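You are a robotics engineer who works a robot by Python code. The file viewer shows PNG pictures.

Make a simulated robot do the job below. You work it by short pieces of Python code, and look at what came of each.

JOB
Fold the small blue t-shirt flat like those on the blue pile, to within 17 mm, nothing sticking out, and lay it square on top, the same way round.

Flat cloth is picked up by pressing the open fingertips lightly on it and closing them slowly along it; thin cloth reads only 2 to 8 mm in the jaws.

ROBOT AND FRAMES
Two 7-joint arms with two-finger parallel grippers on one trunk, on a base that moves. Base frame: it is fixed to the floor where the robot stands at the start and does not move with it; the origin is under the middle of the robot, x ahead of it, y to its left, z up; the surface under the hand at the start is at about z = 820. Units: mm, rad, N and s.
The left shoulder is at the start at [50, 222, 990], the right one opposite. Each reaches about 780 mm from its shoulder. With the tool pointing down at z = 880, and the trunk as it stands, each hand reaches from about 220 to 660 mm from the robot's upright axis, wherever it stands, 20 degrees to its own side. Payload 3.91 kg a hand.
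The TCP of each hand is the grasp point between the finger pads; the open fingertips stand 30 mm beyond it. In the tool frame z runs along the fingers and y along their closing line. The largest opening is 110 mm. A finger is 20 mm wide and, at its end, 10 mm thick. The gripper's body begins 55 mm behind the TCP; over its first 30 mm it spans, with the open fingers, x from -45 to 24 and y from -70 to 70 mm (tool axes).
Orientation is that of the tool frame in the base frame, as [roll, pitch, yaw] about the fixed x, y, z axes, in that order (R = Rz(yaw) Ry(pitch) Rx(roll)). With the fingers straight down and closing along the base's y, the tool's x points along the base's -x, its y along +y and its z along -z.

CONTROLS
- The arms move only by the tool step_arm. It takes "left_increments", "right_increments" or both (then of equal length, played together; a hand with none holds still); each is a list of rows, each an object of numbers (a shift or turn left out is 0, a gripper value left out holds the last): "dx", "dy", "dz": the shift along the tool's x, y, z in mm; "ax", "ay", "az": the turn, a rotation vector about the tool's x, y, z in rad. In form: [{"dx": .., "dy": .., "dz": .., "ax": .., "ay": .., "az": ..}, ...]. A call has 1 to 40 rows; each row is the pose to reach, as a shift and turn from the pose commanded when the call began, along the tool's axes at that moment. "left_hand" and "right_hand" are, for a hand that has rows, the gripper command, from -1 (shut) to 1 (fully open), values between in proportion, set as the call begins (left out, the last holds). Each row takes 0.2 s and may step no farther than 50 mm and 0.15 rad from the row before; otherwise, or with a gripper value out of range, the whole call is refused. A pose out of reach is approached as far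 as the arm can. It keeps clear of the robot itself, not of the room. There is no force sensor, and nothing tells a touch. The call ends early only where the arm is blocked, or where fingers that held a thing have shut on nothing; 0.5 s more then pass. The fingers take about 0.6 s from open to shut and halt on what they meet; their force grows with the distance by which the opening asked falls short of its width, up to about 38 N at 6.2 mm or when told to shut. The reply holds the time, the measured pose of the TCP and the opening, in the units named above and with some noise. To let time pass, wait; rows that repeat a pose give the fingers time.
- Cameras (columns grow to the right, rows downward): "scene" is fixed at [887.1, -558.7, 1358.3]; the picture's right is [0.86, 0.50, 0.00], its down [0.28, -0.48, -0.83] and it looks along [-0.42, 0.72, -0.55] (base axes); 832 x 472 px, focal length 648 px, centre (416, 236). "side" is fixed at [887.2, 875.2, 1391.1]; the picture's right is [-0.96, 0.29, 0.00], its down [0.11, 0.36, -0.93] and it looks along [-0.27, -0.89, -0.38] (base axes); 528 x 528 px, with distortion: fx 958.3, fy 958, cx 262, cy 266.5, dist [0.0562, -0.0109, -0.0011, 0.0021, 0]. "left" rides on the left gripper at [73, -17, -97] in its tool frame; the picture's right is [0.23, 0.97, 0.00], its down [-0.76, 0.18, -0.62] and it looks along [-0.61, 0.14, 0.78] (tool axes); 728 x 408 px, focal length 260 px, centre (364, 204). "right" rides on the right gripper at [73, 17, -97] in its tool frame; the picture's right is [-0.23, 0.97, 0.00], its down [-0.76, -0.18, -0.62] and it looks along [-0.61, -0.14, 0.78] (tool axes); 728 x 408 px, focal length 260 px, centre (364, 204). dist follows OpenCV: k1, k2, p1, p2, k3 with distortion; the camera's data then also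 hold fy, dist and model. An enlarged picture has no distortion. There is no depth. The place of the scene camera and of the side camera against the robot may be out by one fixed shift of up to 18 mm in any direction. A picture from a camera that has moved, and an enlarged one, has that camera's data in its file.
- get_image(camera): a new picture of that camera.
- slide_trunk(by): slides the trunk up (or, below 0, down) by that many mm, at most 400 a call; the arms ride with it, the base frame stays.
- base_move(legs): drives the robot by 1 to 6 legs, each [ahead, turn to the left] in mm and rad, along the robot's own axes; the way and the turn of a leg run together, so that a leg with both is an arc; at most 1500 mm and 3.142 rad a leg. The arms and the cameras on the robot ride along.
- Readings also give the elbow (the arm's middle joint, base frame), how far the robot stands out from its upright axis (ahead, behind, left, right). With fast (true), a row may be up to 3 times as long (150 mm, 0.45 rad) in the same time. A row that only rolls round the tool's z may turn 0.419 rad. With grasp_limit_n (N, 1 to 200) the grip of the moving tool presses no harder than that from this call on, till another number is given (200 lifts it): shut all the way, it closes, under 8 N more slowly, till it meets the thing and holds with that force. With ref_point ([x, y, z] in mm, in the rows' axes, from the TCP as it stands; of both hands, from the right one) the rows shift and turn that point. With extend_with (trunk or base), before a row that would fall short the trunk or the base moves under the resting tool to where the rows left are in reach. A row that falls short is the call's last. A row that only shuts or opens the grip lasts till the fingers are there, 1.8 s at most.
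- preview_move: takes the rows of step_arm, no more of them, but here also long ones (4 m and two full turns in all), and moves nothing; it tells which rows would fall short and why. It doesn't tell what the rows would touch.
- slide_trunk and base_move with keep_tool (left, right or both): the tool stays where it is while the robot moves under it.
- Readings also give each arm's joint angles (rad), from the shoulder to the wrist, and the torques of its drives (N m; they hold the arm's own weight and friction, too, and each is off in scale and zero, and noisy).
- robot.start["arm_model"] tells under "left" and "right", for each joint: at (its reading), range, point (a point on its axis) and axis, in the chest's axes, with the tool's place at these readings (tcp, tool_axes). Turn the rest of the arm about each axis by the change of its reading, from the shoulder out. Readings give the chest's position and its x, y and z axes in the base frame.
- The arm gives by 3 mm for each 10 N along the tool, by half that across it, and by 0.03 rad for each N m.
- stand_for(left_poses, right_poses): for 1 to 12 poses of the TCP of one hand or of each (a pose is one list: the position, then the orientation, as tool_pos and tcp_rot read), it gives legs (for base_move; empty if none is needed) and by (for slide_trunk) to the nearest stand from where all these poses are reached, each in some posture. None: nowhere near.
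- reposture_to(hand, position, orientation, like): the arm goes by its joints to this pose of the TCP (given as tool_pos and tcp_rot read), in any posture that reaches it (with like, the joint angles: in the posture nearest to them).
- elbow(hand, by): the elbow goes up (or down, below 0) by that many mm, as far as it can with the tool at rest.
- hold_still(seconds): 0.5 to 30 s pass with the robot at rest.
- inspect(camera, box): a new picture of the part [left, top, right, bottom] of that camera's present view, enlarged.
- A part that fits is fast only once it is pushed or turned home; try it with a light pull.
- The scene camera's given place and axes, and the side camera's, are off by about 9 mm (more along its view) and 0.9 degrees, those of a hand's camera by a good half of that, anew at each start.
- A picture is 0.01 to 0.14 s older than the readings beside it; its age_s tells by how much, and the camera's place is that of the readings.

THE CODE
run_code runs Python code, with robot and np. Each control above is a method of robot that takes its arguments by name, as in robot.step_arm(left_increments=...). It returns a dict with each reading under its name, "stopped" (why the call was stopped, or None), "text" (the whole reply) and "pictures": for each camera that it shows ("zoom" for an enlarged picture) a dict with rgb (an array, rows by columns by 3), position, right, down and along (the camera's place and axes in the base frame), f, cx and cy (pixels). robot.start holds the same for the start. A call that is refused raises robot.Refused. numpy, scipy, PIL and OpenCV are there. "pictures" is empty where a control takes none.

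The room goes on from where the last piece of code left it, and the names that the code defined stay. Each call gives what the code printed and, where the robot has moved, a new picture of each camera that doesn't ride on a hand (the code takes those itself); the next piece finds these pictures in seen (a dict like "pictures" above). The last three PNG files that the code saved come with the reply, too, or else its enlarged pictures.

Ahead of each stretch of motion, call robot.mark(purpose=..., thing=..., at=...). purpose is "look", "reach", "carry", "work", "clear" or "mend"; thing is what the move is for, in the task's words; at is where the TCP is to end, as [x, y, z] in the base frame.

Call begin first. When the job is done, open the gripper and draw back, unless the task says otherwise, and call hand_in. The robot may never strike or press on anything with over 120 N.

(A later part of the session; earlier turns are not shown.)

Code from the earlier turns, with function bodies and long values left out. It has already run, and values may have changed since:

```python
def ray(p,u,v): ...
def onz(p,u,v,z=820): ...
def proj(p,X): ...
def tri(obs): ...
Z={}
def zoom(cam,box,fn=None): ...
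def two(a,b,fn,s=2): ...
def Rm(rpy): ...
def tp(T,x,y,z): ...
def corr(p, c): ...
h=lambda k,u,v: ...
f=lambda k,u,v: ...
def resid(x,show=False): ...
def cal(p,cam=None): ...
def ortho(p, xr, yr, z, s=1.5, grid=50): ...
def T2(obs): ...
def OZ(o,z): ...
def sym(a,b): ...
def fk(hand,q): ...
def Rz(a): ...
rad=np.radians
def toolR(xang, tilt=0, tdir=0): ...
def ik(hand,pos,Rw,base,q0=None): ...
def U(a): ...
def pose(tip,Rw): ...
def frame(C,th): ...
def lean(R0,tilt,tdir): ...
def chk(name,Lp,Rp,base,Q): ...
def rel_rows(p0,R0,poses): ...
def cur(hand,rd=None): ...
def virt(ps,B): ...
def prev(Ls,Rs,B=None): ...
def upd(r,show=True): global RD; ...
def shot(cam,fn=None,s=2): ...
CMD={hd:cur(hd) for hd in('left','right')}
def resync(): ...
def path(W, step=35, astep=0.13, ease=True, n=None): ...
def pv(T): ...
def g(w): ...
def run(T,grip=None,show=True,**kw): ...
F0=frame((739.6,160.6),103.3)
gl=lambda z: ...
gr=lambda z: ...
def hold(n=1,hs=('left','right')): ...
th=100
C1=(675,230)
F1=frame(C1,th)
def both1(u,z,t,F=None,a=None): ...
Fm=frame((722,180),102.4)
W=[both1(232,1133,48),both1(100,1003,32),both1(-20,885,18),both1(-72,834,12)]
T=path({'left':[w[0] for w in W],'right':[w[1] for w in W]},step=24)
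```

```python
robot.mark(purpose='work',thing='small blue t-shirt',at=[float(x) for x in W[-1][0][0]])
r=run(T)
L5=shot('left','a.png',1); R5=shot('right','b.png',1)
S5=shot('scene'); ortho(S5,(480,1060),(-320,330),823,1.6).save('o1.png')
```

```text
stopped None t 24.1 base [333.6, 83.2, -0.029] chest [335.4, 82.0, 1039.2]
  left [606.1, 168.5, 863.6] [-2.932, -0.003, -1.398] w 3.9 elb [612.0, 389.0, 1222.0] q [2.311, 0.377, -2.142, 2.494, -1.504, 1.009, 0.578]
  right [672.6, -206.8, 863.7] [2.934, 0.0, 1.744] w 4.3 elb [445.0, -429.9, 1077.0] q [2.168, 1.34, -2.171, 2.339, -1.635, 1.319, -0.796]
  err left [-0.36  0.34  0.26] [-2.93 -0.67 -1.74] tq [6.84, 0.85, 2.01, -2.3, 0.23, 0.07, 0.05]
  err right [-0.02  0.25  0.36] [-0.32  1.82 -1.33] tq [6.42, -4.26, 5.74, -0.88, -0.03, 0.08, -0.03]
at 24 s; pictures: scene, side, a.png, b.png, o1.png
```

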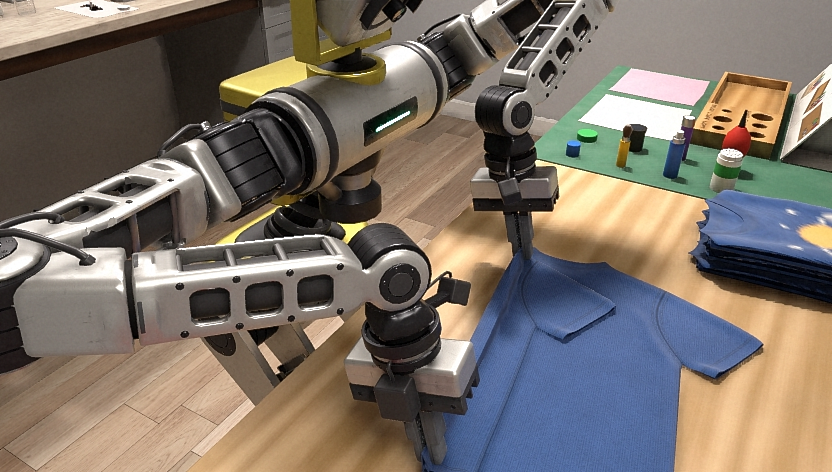

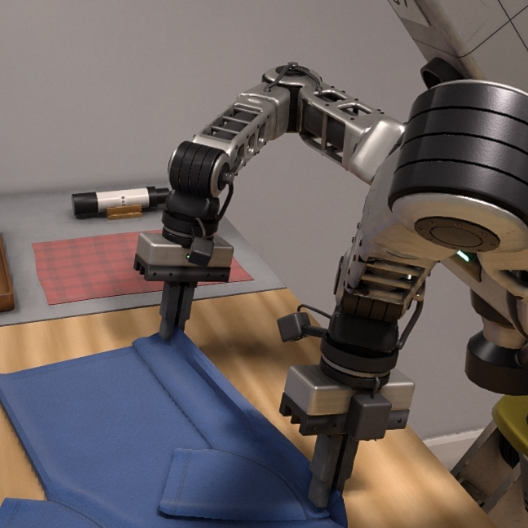

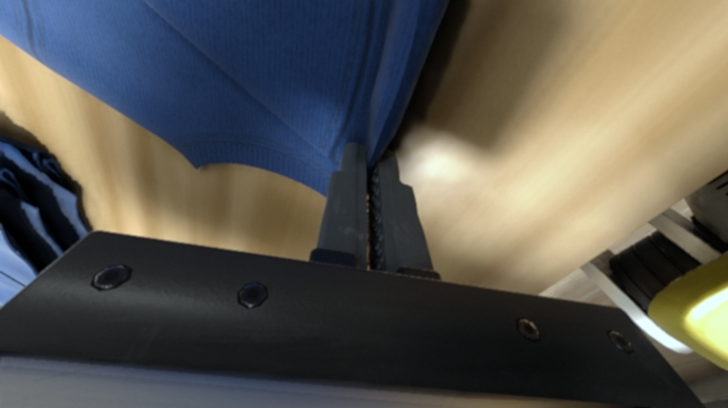

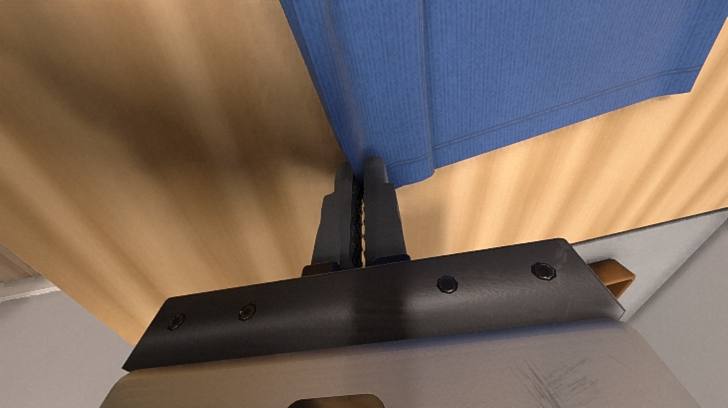

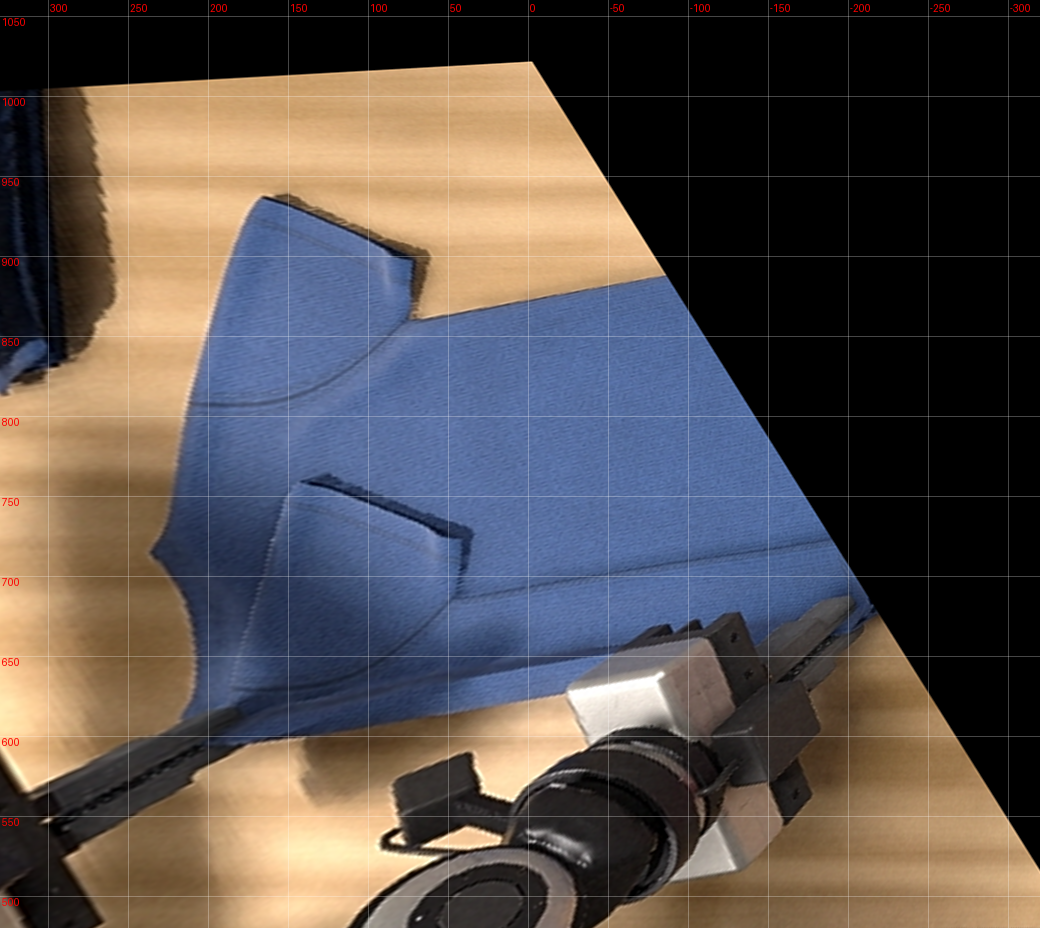

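```python
W=[both1(-73,838,12),both1(-70,875,10),both1(0,925,4)]
T=path({'left':[w[0] for w in W],'right':[w[1] for w in W]},step=26)
T={hd:[CMD[hd]]+T[hd] for hd in T}
print(len(T['left']),pv(T))
robot.mark(purpose='clear',thing='small blue t-shirt',at=[float(x) for x in W[-1][0][0]])
r=run(T,grip={'left':44,'right':44},grasp_limit_n=200)
L6=shot('left','a.png',1); R6=shot('right','b.png',1)
S6=shot('scene'); ortho(S6,(480,1060),(-320,330),825,1.6).save('o1.png')
```

```text
8 every row is in reach
stopped None t 26.5 base [333.6, 83.2, -0.029] chest [335.3, 81.8, 1040.2]
  left [681.3, 181.7, 955.4] [-3.073, -0.004, -1.401] w 44.1 elb [587.0, 449.0, 1212.0] q [2.34, 0.597, -2.021, 2.126, -1.084, 1.292, -0.044]
  right [747.7, -193.3, 954.8] [3.073, -0.002, 1.742] w 44.1 elb [518.0, -386.0, 1140.0] q [2.213, 0.993, -2.025, 1.89, -1.26, 1.506, -0.956]
  err left [-0.15  0.32  0.47] [-4.15  0.52 -4.74] tq [8.7, -0.9, 2.9, -3.53, 0.08, 0.0, 0.07]
  err right [ 0.09  0.53 -0.13] [ 1.76  1.55 -3.33] tq [9.06, -3.54, 6.07, -1.91, -0.09, -0.12, -0.11]
at 26 s; pictures: scene, side, a.png, b.png, o1.png
```

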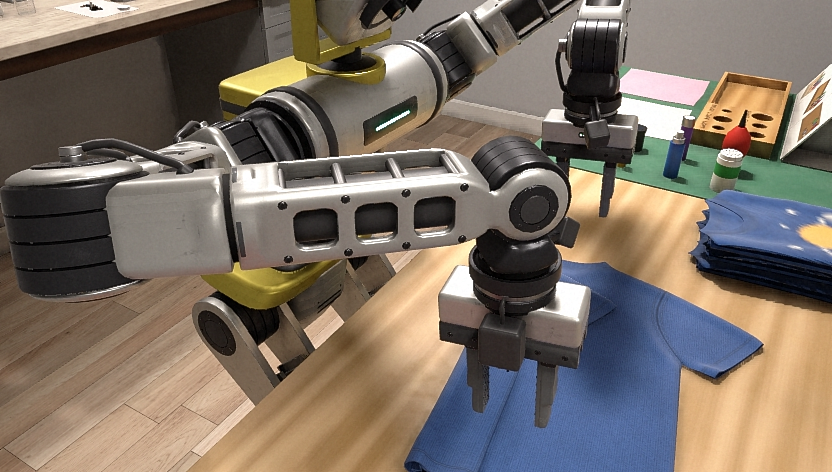

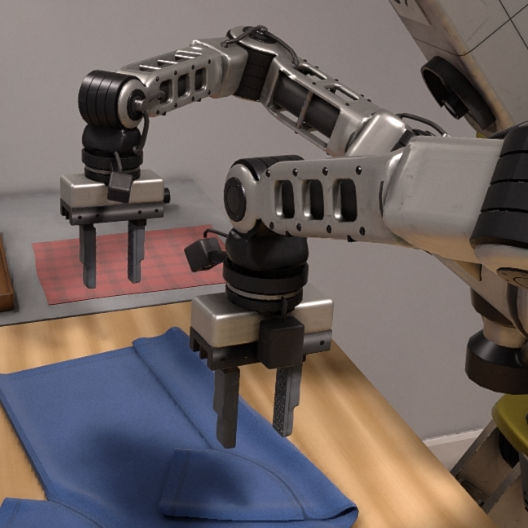

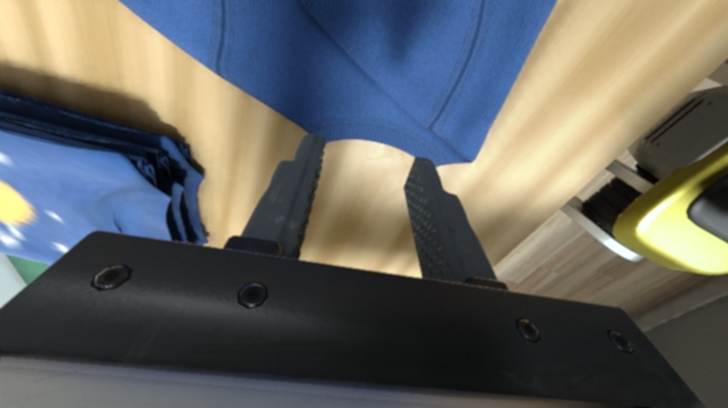

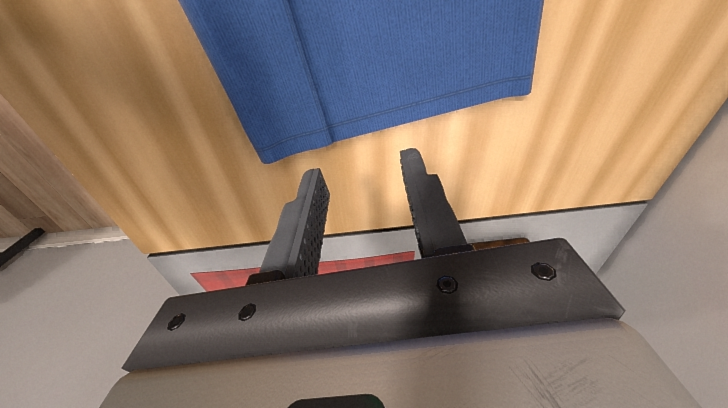

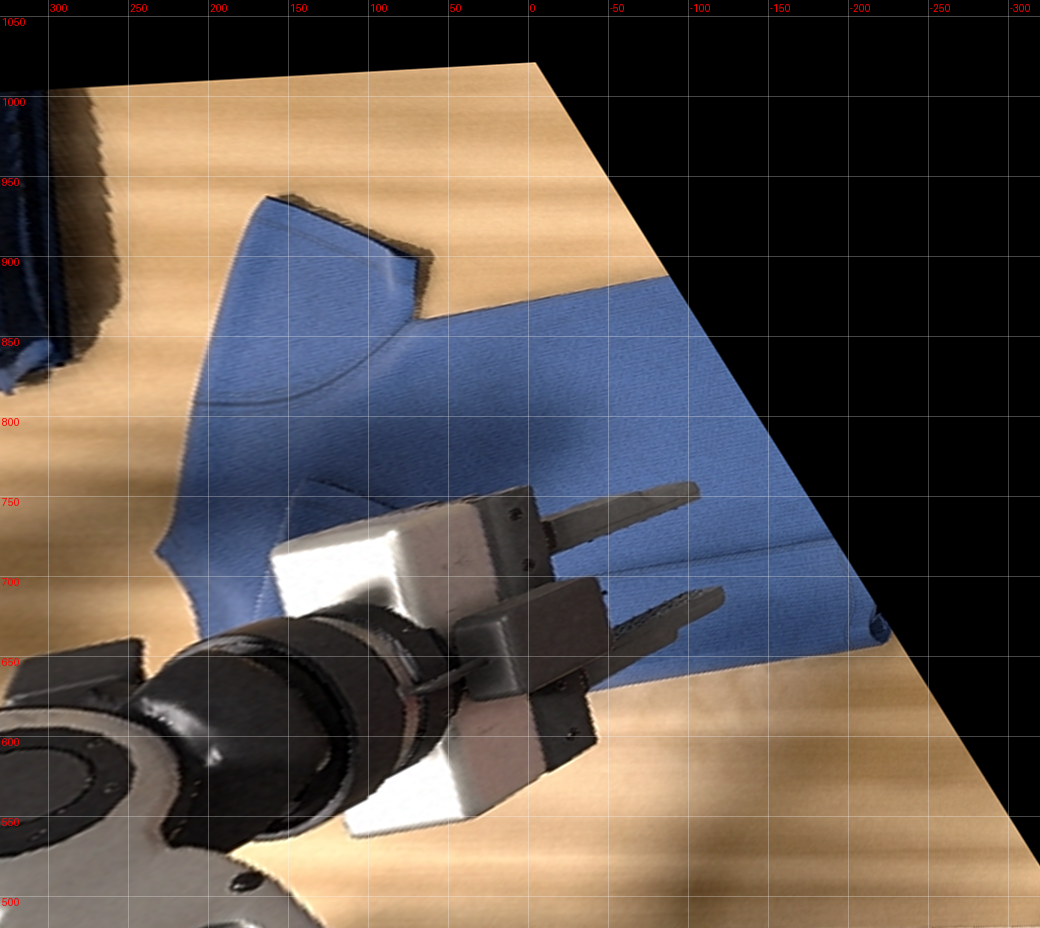

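```python
Z['h1']=zoom('scene',[385,420,505,472],'a.png')
Z['h2']=zoom('side',[110,300,230,400],'b.png')
D6=shot('side')
def uv(X,C=None,a=None):
    C=C or C1; a=th if a is None else a
    d=np.array(X)[:2]-C; return np.round([d@U(a-90)[:2],d@U(a)[:2]],1)
for k,(o,z) in {'foldA hem':((R6,262,163),828),'foldA hem2':((R6,181,2),828),'flapA hem':((R6,333,143),828),'hemB':((R6,531,94),823),'sideB':((R6,543,2),823),
  'foldA sh':((L6,473,162),828),'foldA sh2':((L6,556,2),828),'peakB':((S6,605,261),823),'slvB top':((S6,763,345),823),'slvB bot':((S6,716,377),826),'armpitB':((S6,681,366),823),'slvA top':((S5,615,307),830),'slvA bot':((S5,566,341),832)}.items():
    X=OZ(o,z); print(k,X,uv(X))
Z['h3']=zoom('right',[220,40,560,200],'c.png')
```

```text
foldA hem [ 658.63 -230.45  828.  ] [ -96.1 -450.6]
foldA hem2 [ 641.67 -109.09  828.  ] [ -91.7 -328.2]
flapA hem [ 727.67 -216.5   828.  ] [ -25.7 -448.9]
hemB [ 906.45 -188.73  823.  ] [ 155.2 -452.6]
sideB [ 893.09 -123.66  823.  ] [ 153.4 -386.2]
foldA sh [583.08 190.61 828.  ] [-97.4 -22.8]
foldA sh2 [605.79  77.4  828.  ] [ -94.7 -138.3]
peakB [713.66 238.79 823.  ] [39.6  1.9]
slvB top [937.25 164.48 823.  ] [ 246.9 -110.1]
slvB bot [898.38  71.33 826.  ] [ 192.4 -195.1]
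armpitB [859.61  71.91 823.  ] [ 154.4 -187.8]
slvA top [760.74 130.77 830.  ] [  67.2 -112.6]
slvA bot [730.68  30.56 832.  ] [  20.2 -206.1]
at 26 s; pictures: a.png, b.png, c.png
```

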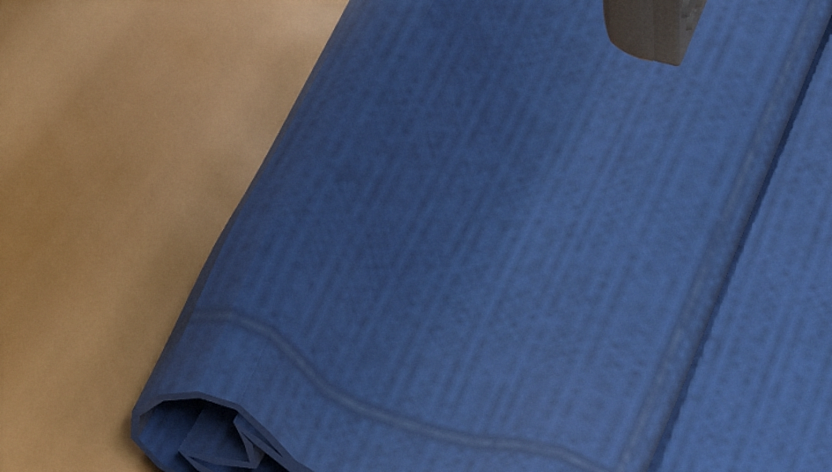

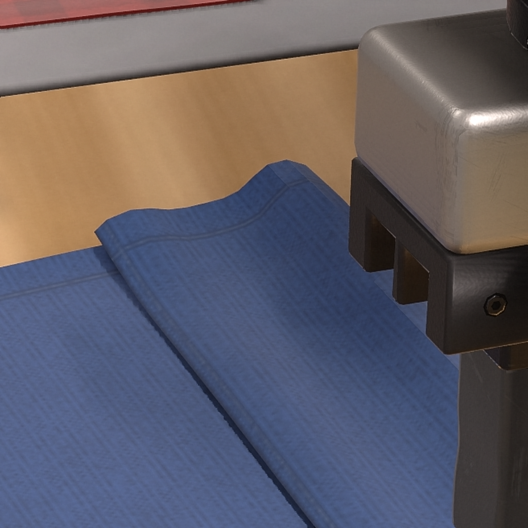

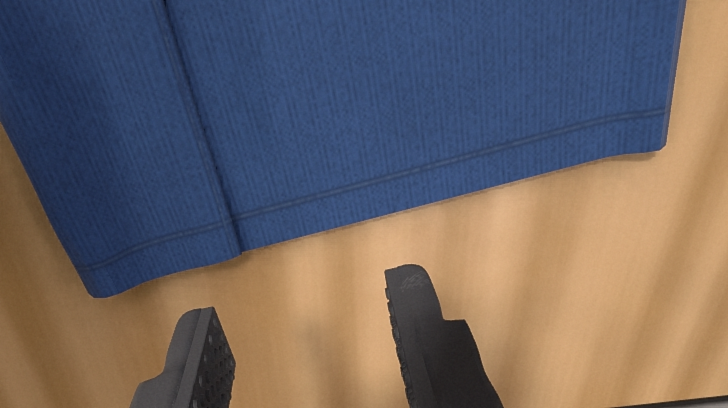

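```python
pl=lambda u,v,z,t=0:pose(F1(u,v,z),toolR(th+180,t,th-90)); pr=lambda u,v,z,t=0:pose(F1(u,v,z),toolR(th,t,th-90))
T=path({'left':[pl(185,-116,872),pl(208,-122,838),pl(208,-122,821.5)],'right':[pr(118,-433,872),pr(133,-434,838),pr(133,-434,821.5)]},step=30)
for hd in T: T[hd].insert(-1,((T[hd][-2][0]+T[hd][-1][0])/2,T[hd][-1][1]))
print(len(T['left']),pv(T))
if 'every row' in pv(T):
    robot.mark(purpose='reach',thing='small blue t-shirt',at=[float(x) for x in T['left'][-1][0]])
    r=run(T,grip={'left':36,'right':32})
    L7=zoom('left',[200,60,540,290],'a.png'); R7=zoom('right',[200,60,540,290],'b.png')
    S7=shot('scene'); D7=shot('side')
```

```text
12 every row is in reach
stopped None t 29.2 base [333.6, 83.2, -0.029] chest [335.0, 82.0, 1039.0]
  left [900.9, 145.6, 852.6] [-3.138, -0.002, -1.398] w 35.9 elb [683.0, 326.0, 1102.0] q [1.815, 0.169, -2.07, 1.009, -1.112, 1.33, -0.644]
  right [881.3, -174.2, 852.9] [3.14, 0.0, 1.744] w 32.0 elb [626.0, -298.0, 1097.0] q [1.831, 0.579, -2.032, 1.213, -1.25, 1.358, -1.227]
  err left [-0.13 -0.37  1.1 ] [-1.35 -3.88 -1.73] tq [12.85, 0.54, 2.55, -2.58, 0.22, 0.0, 0.11]
  err right [-0.04  0.11  1.4 ] [ 0.28 -1.57 -1.33] tq [12.92, -0.95, 5.27, -1.95, 0.01, 0.01, -0.06]
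at 29 s; pictures: scene, side, a.png, b.png
```

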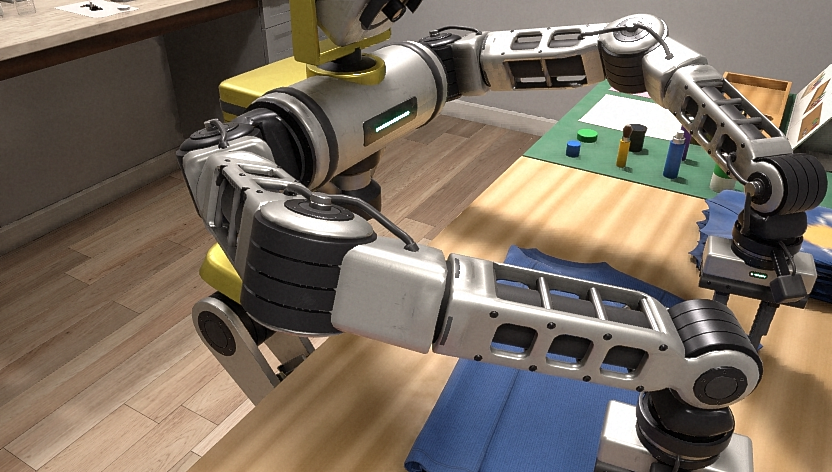

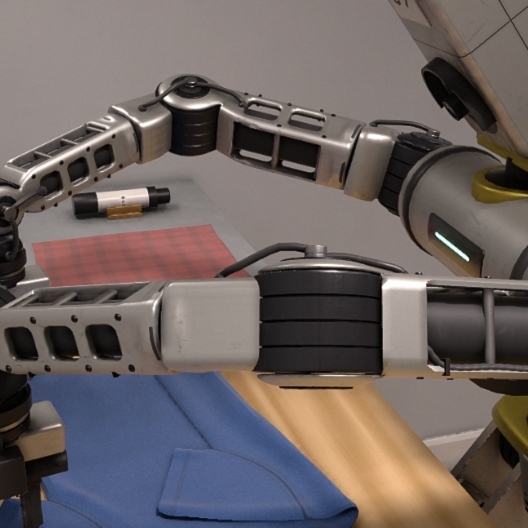

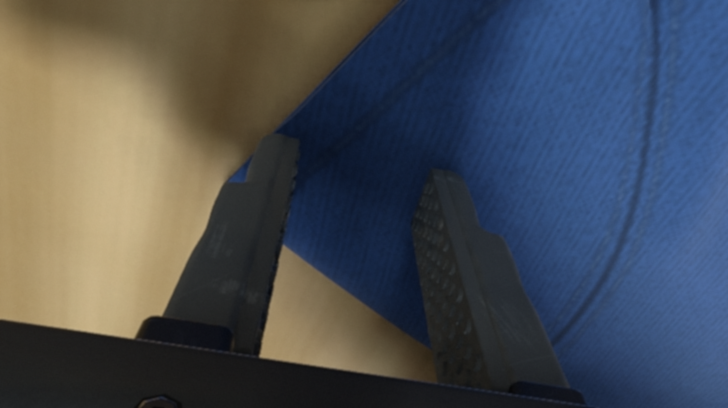

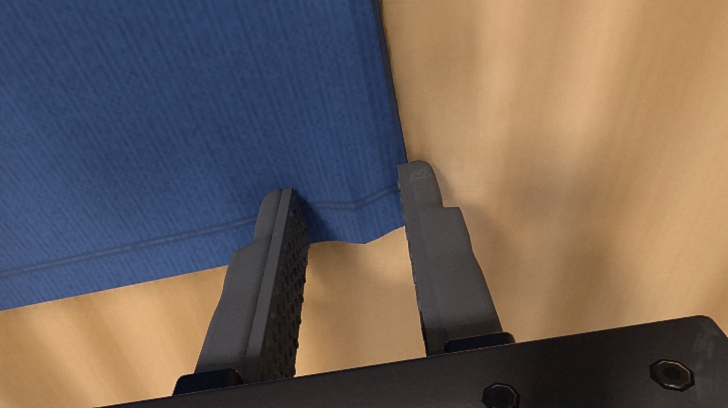

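```python
robot.mark(purpose='work',thing='small blue t-shirt',at=[float(x) for x in CMD['left'][0]])
r=run(hold(1),grip={'left':0,'right':0},grasp_limit_n=7)
L8=zoom('left',[200,60,540,290],'a.png'); R8=zoom('right',[200,60,540,290],'b.png')
S8=shot('scene'); ortho(S8,(480,1060),(-320,330),825,1.6).save('o1.png')
```

```text
stopped None t 32.2 base [333.6, 83.2, -0.029] chest [335.1, 82.0, 1038.9]
  left [900.8, 145.7, 852.8] [-3.14, -0.003, -1.4] w 3.9 elb [683.0, 326.0, 1102.0] q [1.817, 0.171, -2.068, 1.012, -1.114, 1.33, -0.644]
  right [880.6, -174.1, 852.9] [-3.14, 0.0, 1.744] w 2.7 elb [626.0, -298.0, 1097.0] q [1.831, 0.579, -2.032, 1.215, -1.251, 1.361, -1.225]
  err left [-0.23 -0.27  1.3 ] [-2.68 -2.08 -3.73] tq [12.98, 0.74, 2.72, -3.01, 0.16, 0.03, 0.06]
  err right [-0.74  0.21  1.4 ] [-0.28  1.57 -1.33] tq [13.12, -0.35, 4.99, -0.99, 0.13, 0.16, -0.04]
at 32 s; pictures: scene, side, a.png, b.png, o1.png
```

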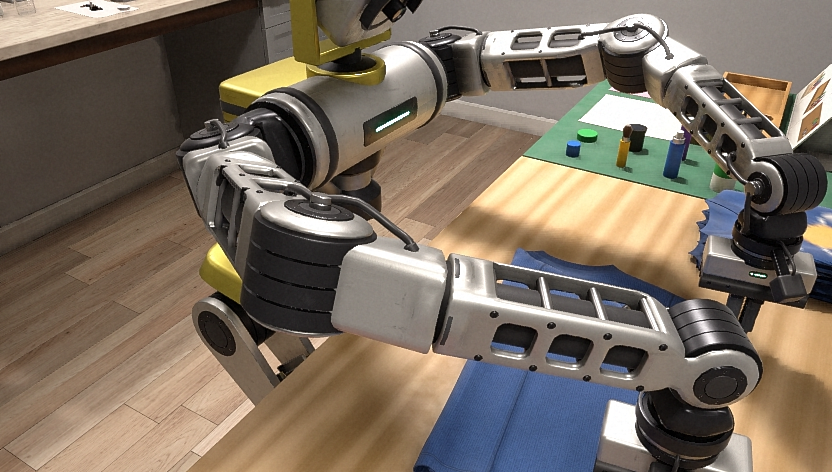

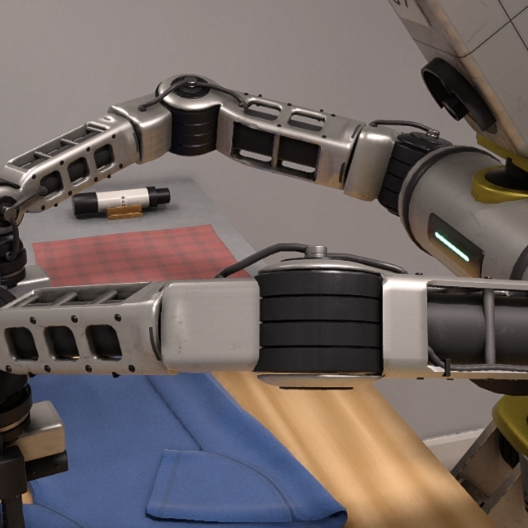

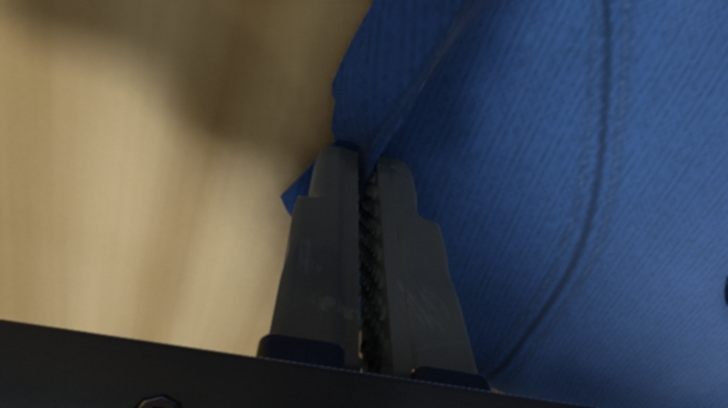

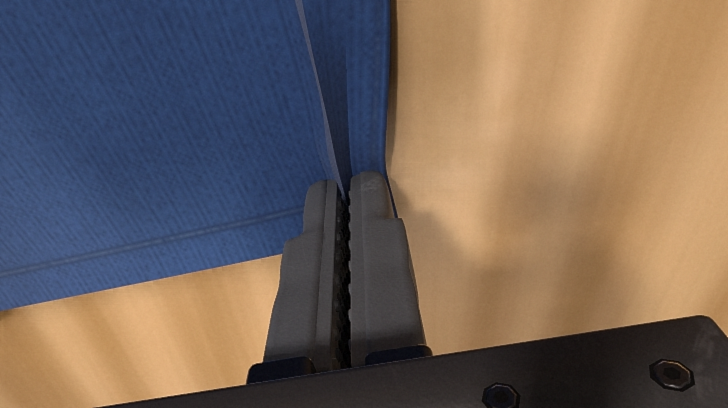

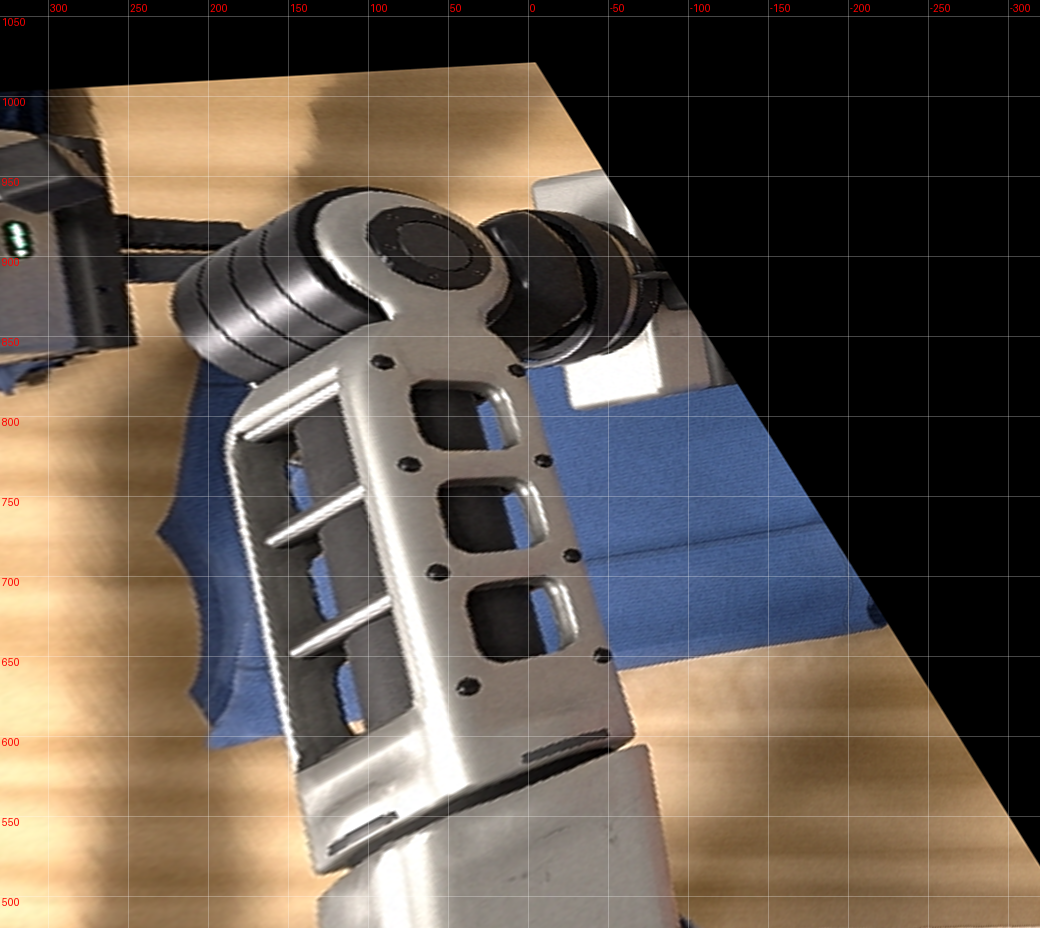

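```python
uf=94
def arc(r,a,k=0.96): return uf+1.5+k*r*np.cos(rad(a)),825+k*r*np.sin(rad(a))
WL=[];WR=[]
for a,tl,tr in [(25,0,0),(55,0,2),(90,6,12),(125,16,32),(152,23,43)]:
    u,z=arc(112,a); WL.append(pl(u,-122,z,tl))
    u,z=arc(38,a*0.95,1.0); WR.append(pr(u,-434,z,tr))
WL.append(pl(-17,-122,844,25)); WR.append(pr(58,-434,843,45))
T=path({'left':WL,'right':WR},step=22,astep=0.09)
print(len(T['left']),pv(T))
if 'every row' in pv(T):
    robot.mark(purpose='work',thing='small blue t-shirt',at=[float(x) for x in T['left'][-1][0]])
    r=run(T,grip={'left':0,'right':0},grasp_limit_n=25)
    L9=shot('left','a.png',1); R9=shot('right','b.png',1)
    S9=shot('scene'); ortho(S9,(480,1060),(-320,330),828,1.6).save('o1.png')
```

```text
18 every row is in reach
stopped None t 36.1 base [333.6, 83.2, -0.029] chest [335.4, 81.8, 1039.7]
  left [666.8, 105.0, 871.3] [-2.709, 0.0, -1.398] w 3.1 elb [615.0, 304.0, 1238.0] q [2.335, 0.084, -2.135, 2.253, -1.578, 1.023, 0.677]
  right [786.9, -190.6, 864.4] [2.358, -0.002, 1.745] w 2.3 elb [469.0, -425.0, 1067.0] q [1.946, 1.274, -2.147, 2.251, -2.325, 0.836, -0.476]
  err left [-0.16  0.3   0.11] [-0.65  3.68 -1.74] tq [8.16, 3.57, 2.28, -2.86, -0.05, 0.25, 0.04]
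  err right [0.31 0.42 0.19] [ 1.66  2.13 -0.33] tq [7.73, -1.91, 6.38, 0.22, -0.54, -0.36, -0.04]
at 38 s; pictures: scene, side, a.png, b.png, o1.png
```

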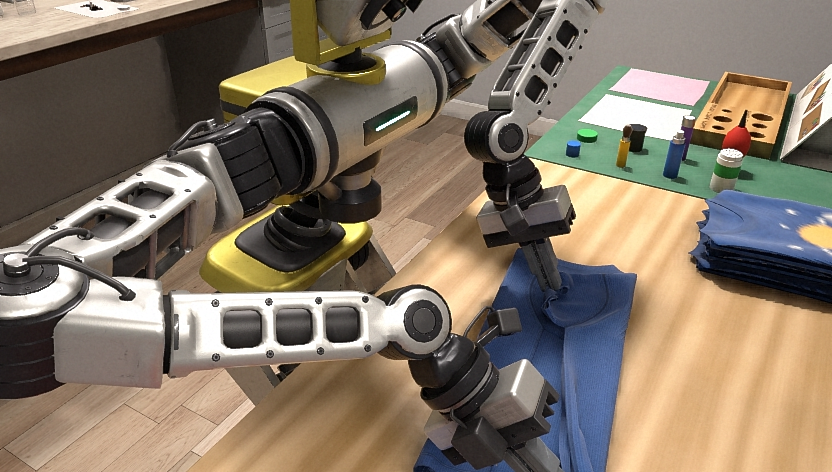

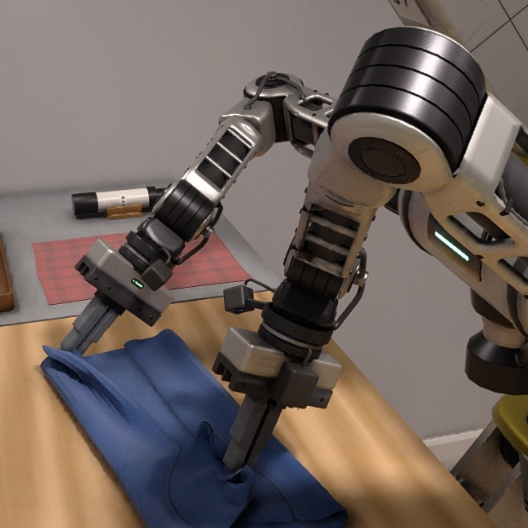

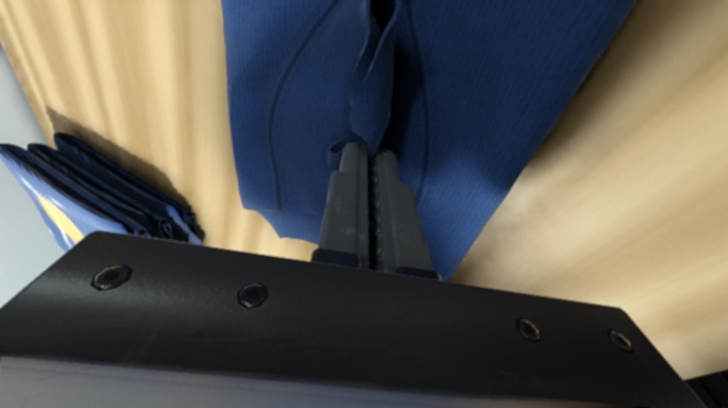

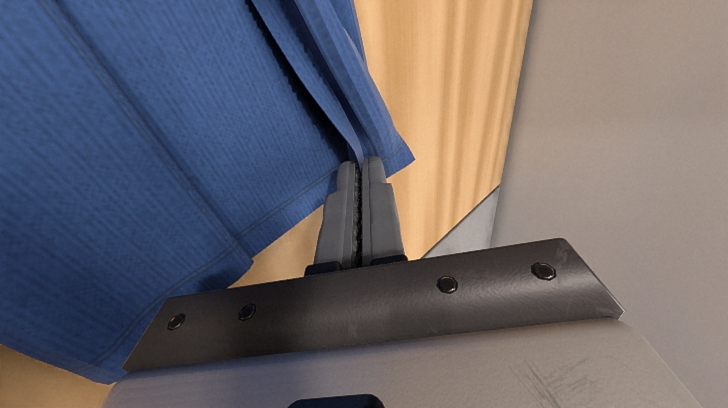

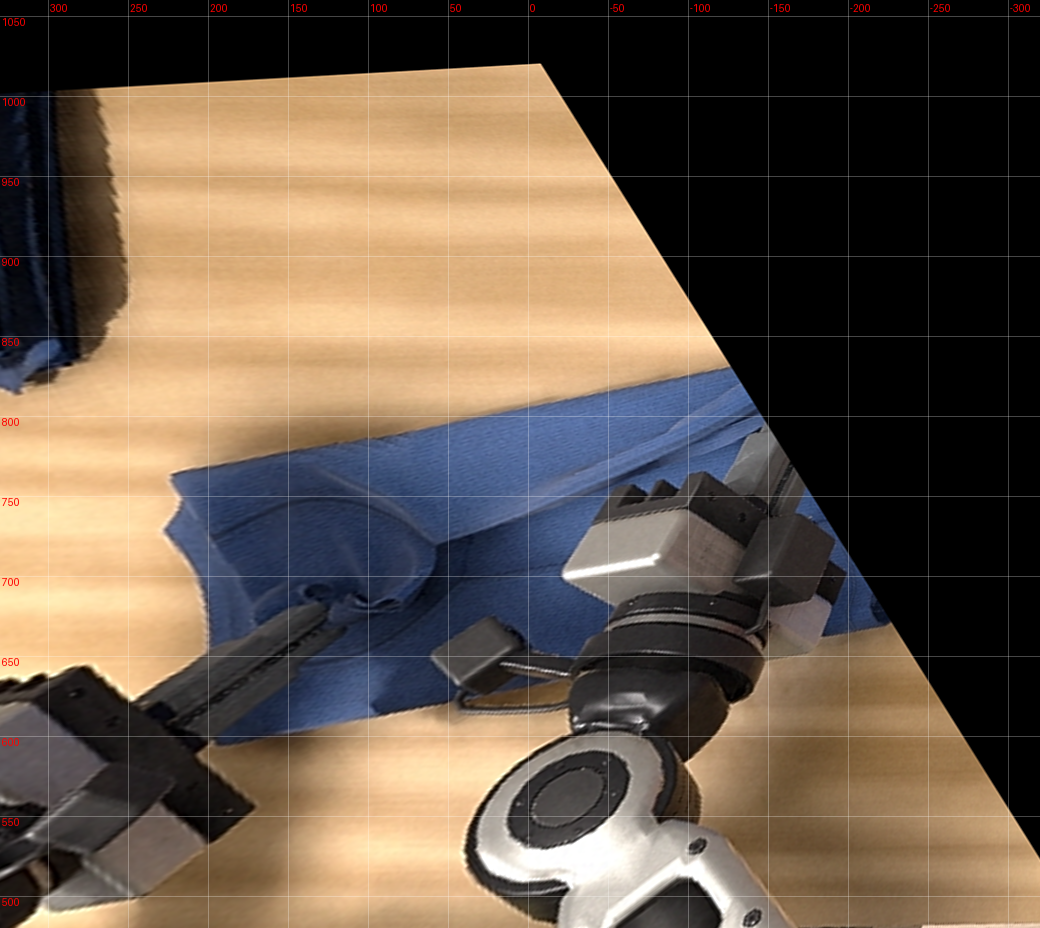

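```python
Z['q1']=zoom('side',[20,320,140,440],'a.png')
Z['q2']=zoom('scene',[490,240,660,400],'b.png')
Z['q3']=zoom('right',[250,20,470,220],'c.png')
for k,(o,z) in {'B sh':((S9,637,274),830),'B mid':((S9,626,350),828),'B low':((S9,608,470),828),'B hem':((R9,415,159),828),'B hem2':((R9,353,3),828),'A hem':((S9,414,468),828),'A sh':((S9,521,249),828)}.items():
    X=OZ(o,z); print(k,X,uv(X))
```

```text
B sh [764.4  220.81 830.  ] [ 86.4 -24.6]
B mid [796.9  58.6 828. ] [  90.3 -190. ]
B low [ 832.53 -123.    828.  ] [  93.8 -375. ]
B hem [ 878.35 -206.73  828.  ] [ 124.4 -465.4]
B hem2 [ 828.5  -106.83  828.  ] [  92.7 -358.4]
A hem [ 669.63 -222.53  828.  ] [ -83.9 -444.7]
A sh [598.76 194.49 828.  ] [-81.2 -21.7]
at 38 s; pictures: a.png, b.png, c.png
```

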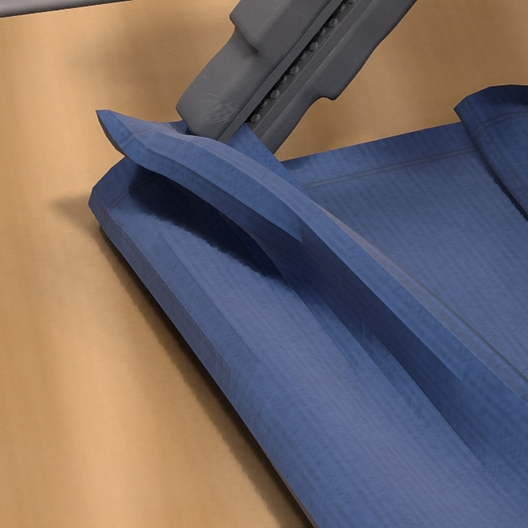

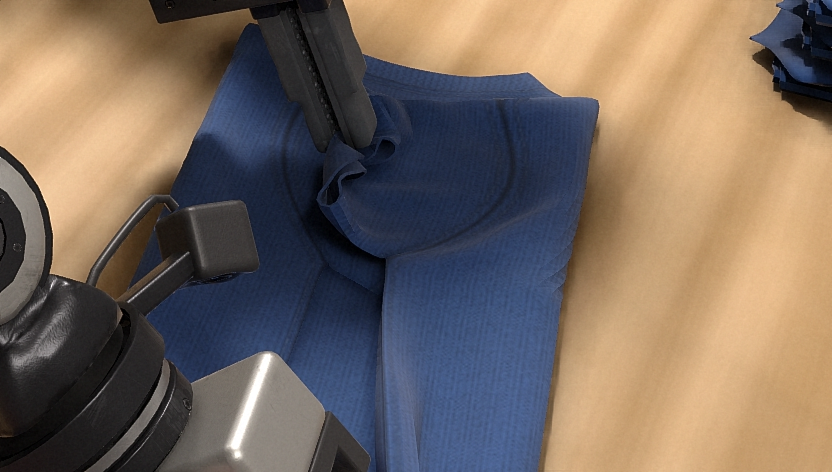

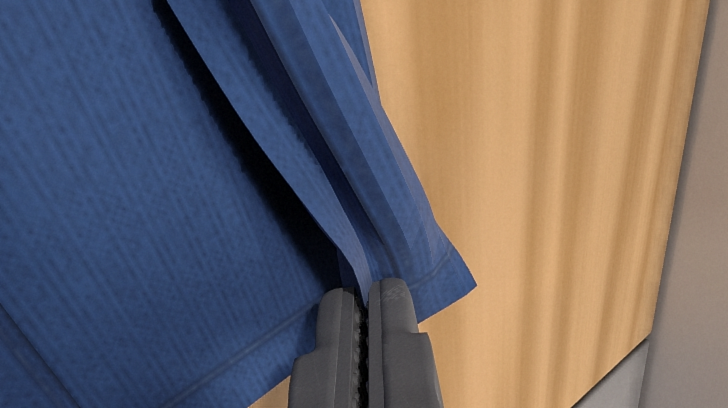

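```python
robot.mark(purpose='work',thing='small blue t-shirt',at=[float(x) for x in pr(44,-434,841,45)[0]])
T=path({'left':[pl(-18,-122,843,25)],'right':[pr(44,-434,841,45)]},step=6,ease=False)
r=run(T,show=False)
T=path({'left':[pl(-40,-122,853,25),pl(-62,-120,885,20),pl(-62,-110,950,10)],'right':[pr(22,-434,847,45),pr(-8,-434,878,40),pr(-20,-434,950,20)]},step=20,astep=0.12)
T={hd:[CMD[hd]]+T[hd] for hd in T}
print(len(T['left']),pv(T))
if 'every row' in pv(T):
    robot.mark(purpose='clear',thing='small blue t-shirt',at=[float(x) for x in T['right'][-1][0]])
    r=run(T,grip={'left':22,'right':20},grasp_limit_n=200)
    L10=shot('left','a.png',1); R10=shot('right','b.png',1)
    S10=shot('scene'); ortho(S10,(480,1060),(-320,330),828,1.6).save('o1.png')
```

```text
10 every row is in reach
stopped None t 46.6 base [333.6, 83.2, -0.029] chest [335.5, 81.8, 1040.3]
  left [628.3, 110.3, 980.2] [-2.967, 0.002, -1.401] w 22.2 elb [590.0, 381.0, 1249.0] q [2.41, 0.354, -1.836, 2.162, -1.031, 1.278, 0.257]
  right [720.8, -202.4, 978.3] [2.794, -0.004, 1.747] w 20.3 elb [461.0, -420.0, 1109.0] q [2.274, 1.243, -1.922, 2.162, -1.431, 1.445, -0.874]
  err left [0.39 0.3  0.66] [ 1.98  0.28 -4.74] tq [6.8, 1.16, 2.78, -4.43, 0.01, -0.02, 0.12]
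  err right [0.24 0.26 0.11] [3.68 2.15 1.67] tq [7.31, -4.15, 6.24, -2.02, -0.16, -0.19, -0.09]
at 47 s; pictures: scene, side, a.png, b.png, o1.png
```

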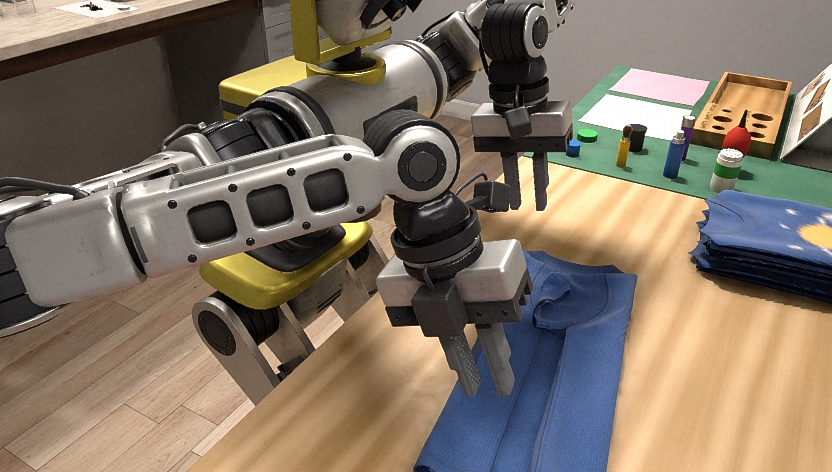

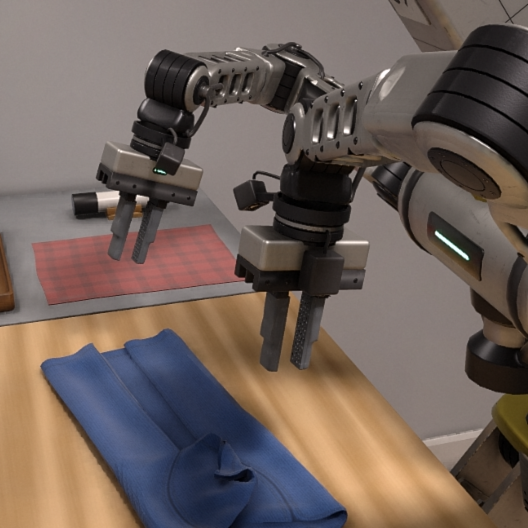

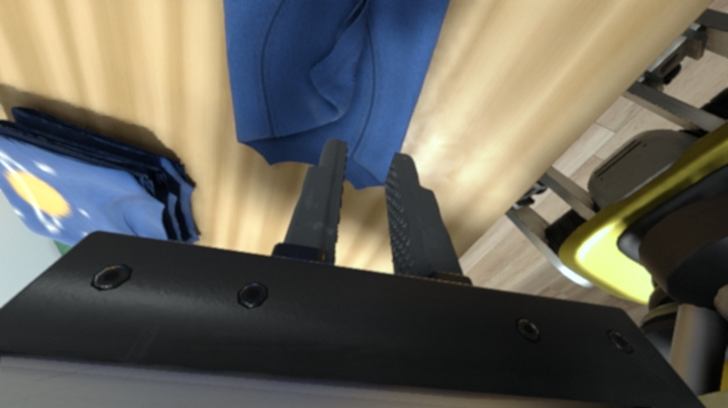

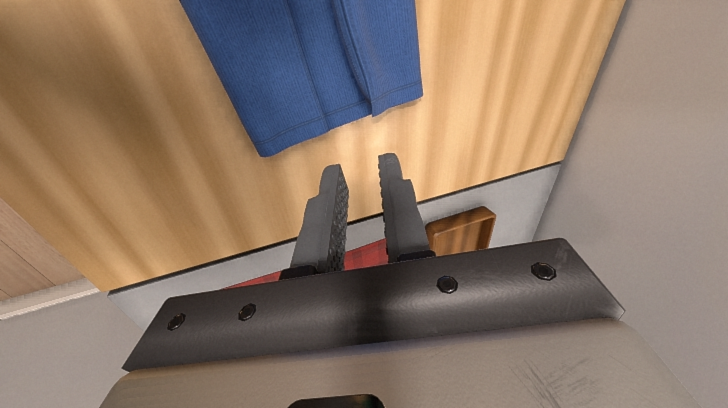

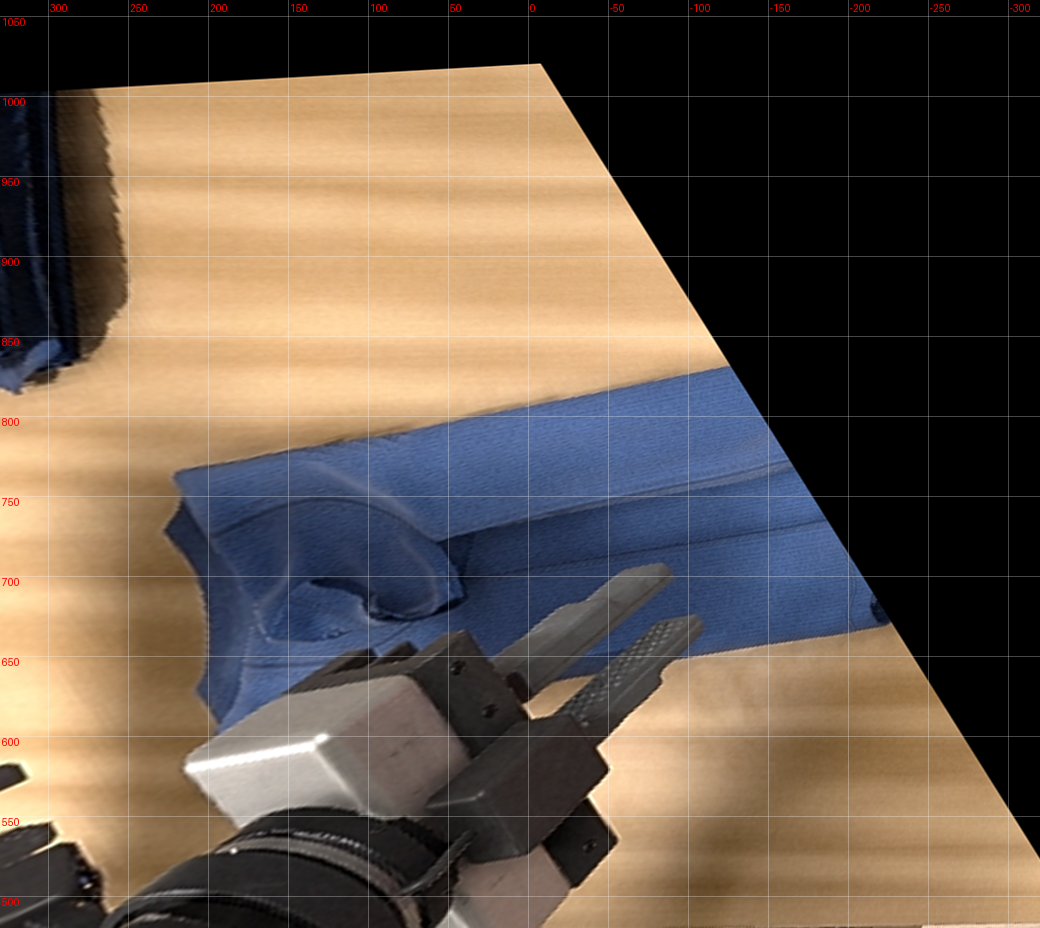

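```python
Z['q1']=zoom('side',[150,410,270,528],'a.png')
Z['q2']=zoom('scene',[510,260,620,345],'b.png')
Z['q3']=zoom('side',[30,305,200,440],'c.png')
```

```text
at 47 s; pictures: a.png, b.png, c.png
```

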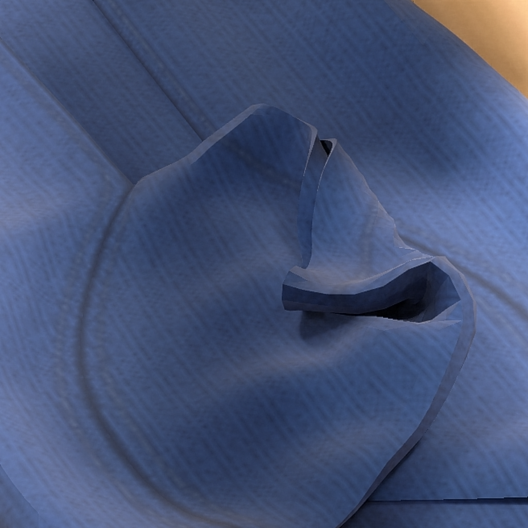

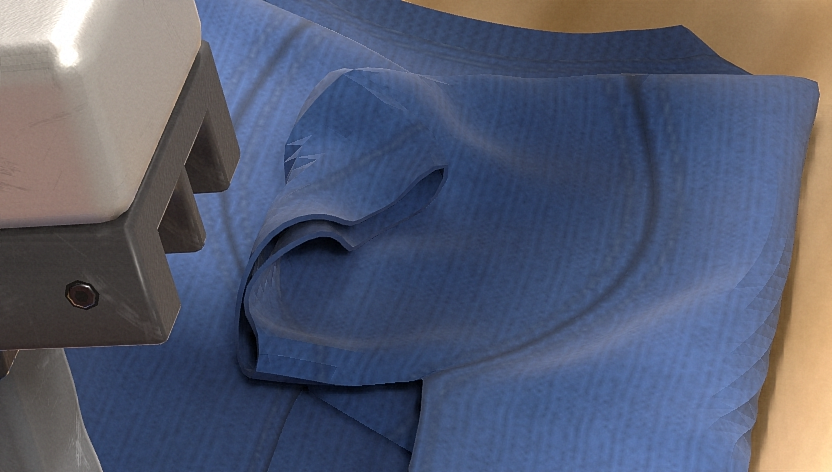

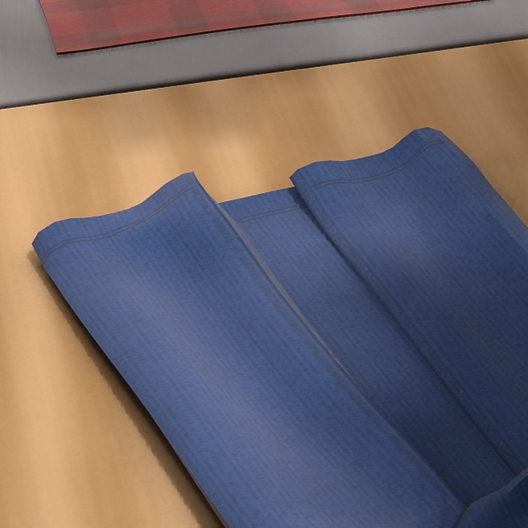

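```python
for k,o in {'tip':[f('q1',285,295),f('q2',444,172)],'curl top edge':[f('q1',440,262),f('q2',345,70)],'armpit':[f('q1',135,182),f('q2',423,380)],
  'cuff bottom':[f('q1',258,104),f('q2',245,374)],'cuff top':[f('q1',335,140),f('q2',290,220)],'cuff kink':[f('q1',308,268),f('q2',353,222)]}.items():
    X,e=T2(o); print(k,X,uv(X),e)
Z['q4']=zoom('left',[250,0,450,130],'a.png')
Z['q5']=zoom('right',[230,50,450,180],'b.png')
ortho(Z['q2'],(630,790),(10,230),836,5,grid=10).save('o1.png')
```

```text
tip [703.84 112.96 844.31] [   8.1 -120.3] [array([ 1.6, -0.8]), array([1.4, 0.9])]
curl top edge [672.29 125.59 854.51] [ -20.8 -102.4] [array([ 0.4, -0.2]), array([0.4, 0.3])]
armpit [723.71  48.05 836.24] [  16.4 -187.6] [array([-0.5,  0.2]), array([-0.5, -0.3])]
cuff bottom [689.31  27.   837.81] [ -21.2 -202.4] [array([-2.2,  1.1]), array([-2.1, -1.5])]
cuff top [681.33  67.83 851.2 ] [ -21.9 -160.8] [array([-3.5,  1.8]), array([-3.2, -2.3])]
cuff kink [691.69  92.5  836.36] [  -7.4 -138.3] [array([ 8.9, -4.5]), array([8. , 5.4])]
at 47 s; pictures: a.png, b.png, o1.png
```

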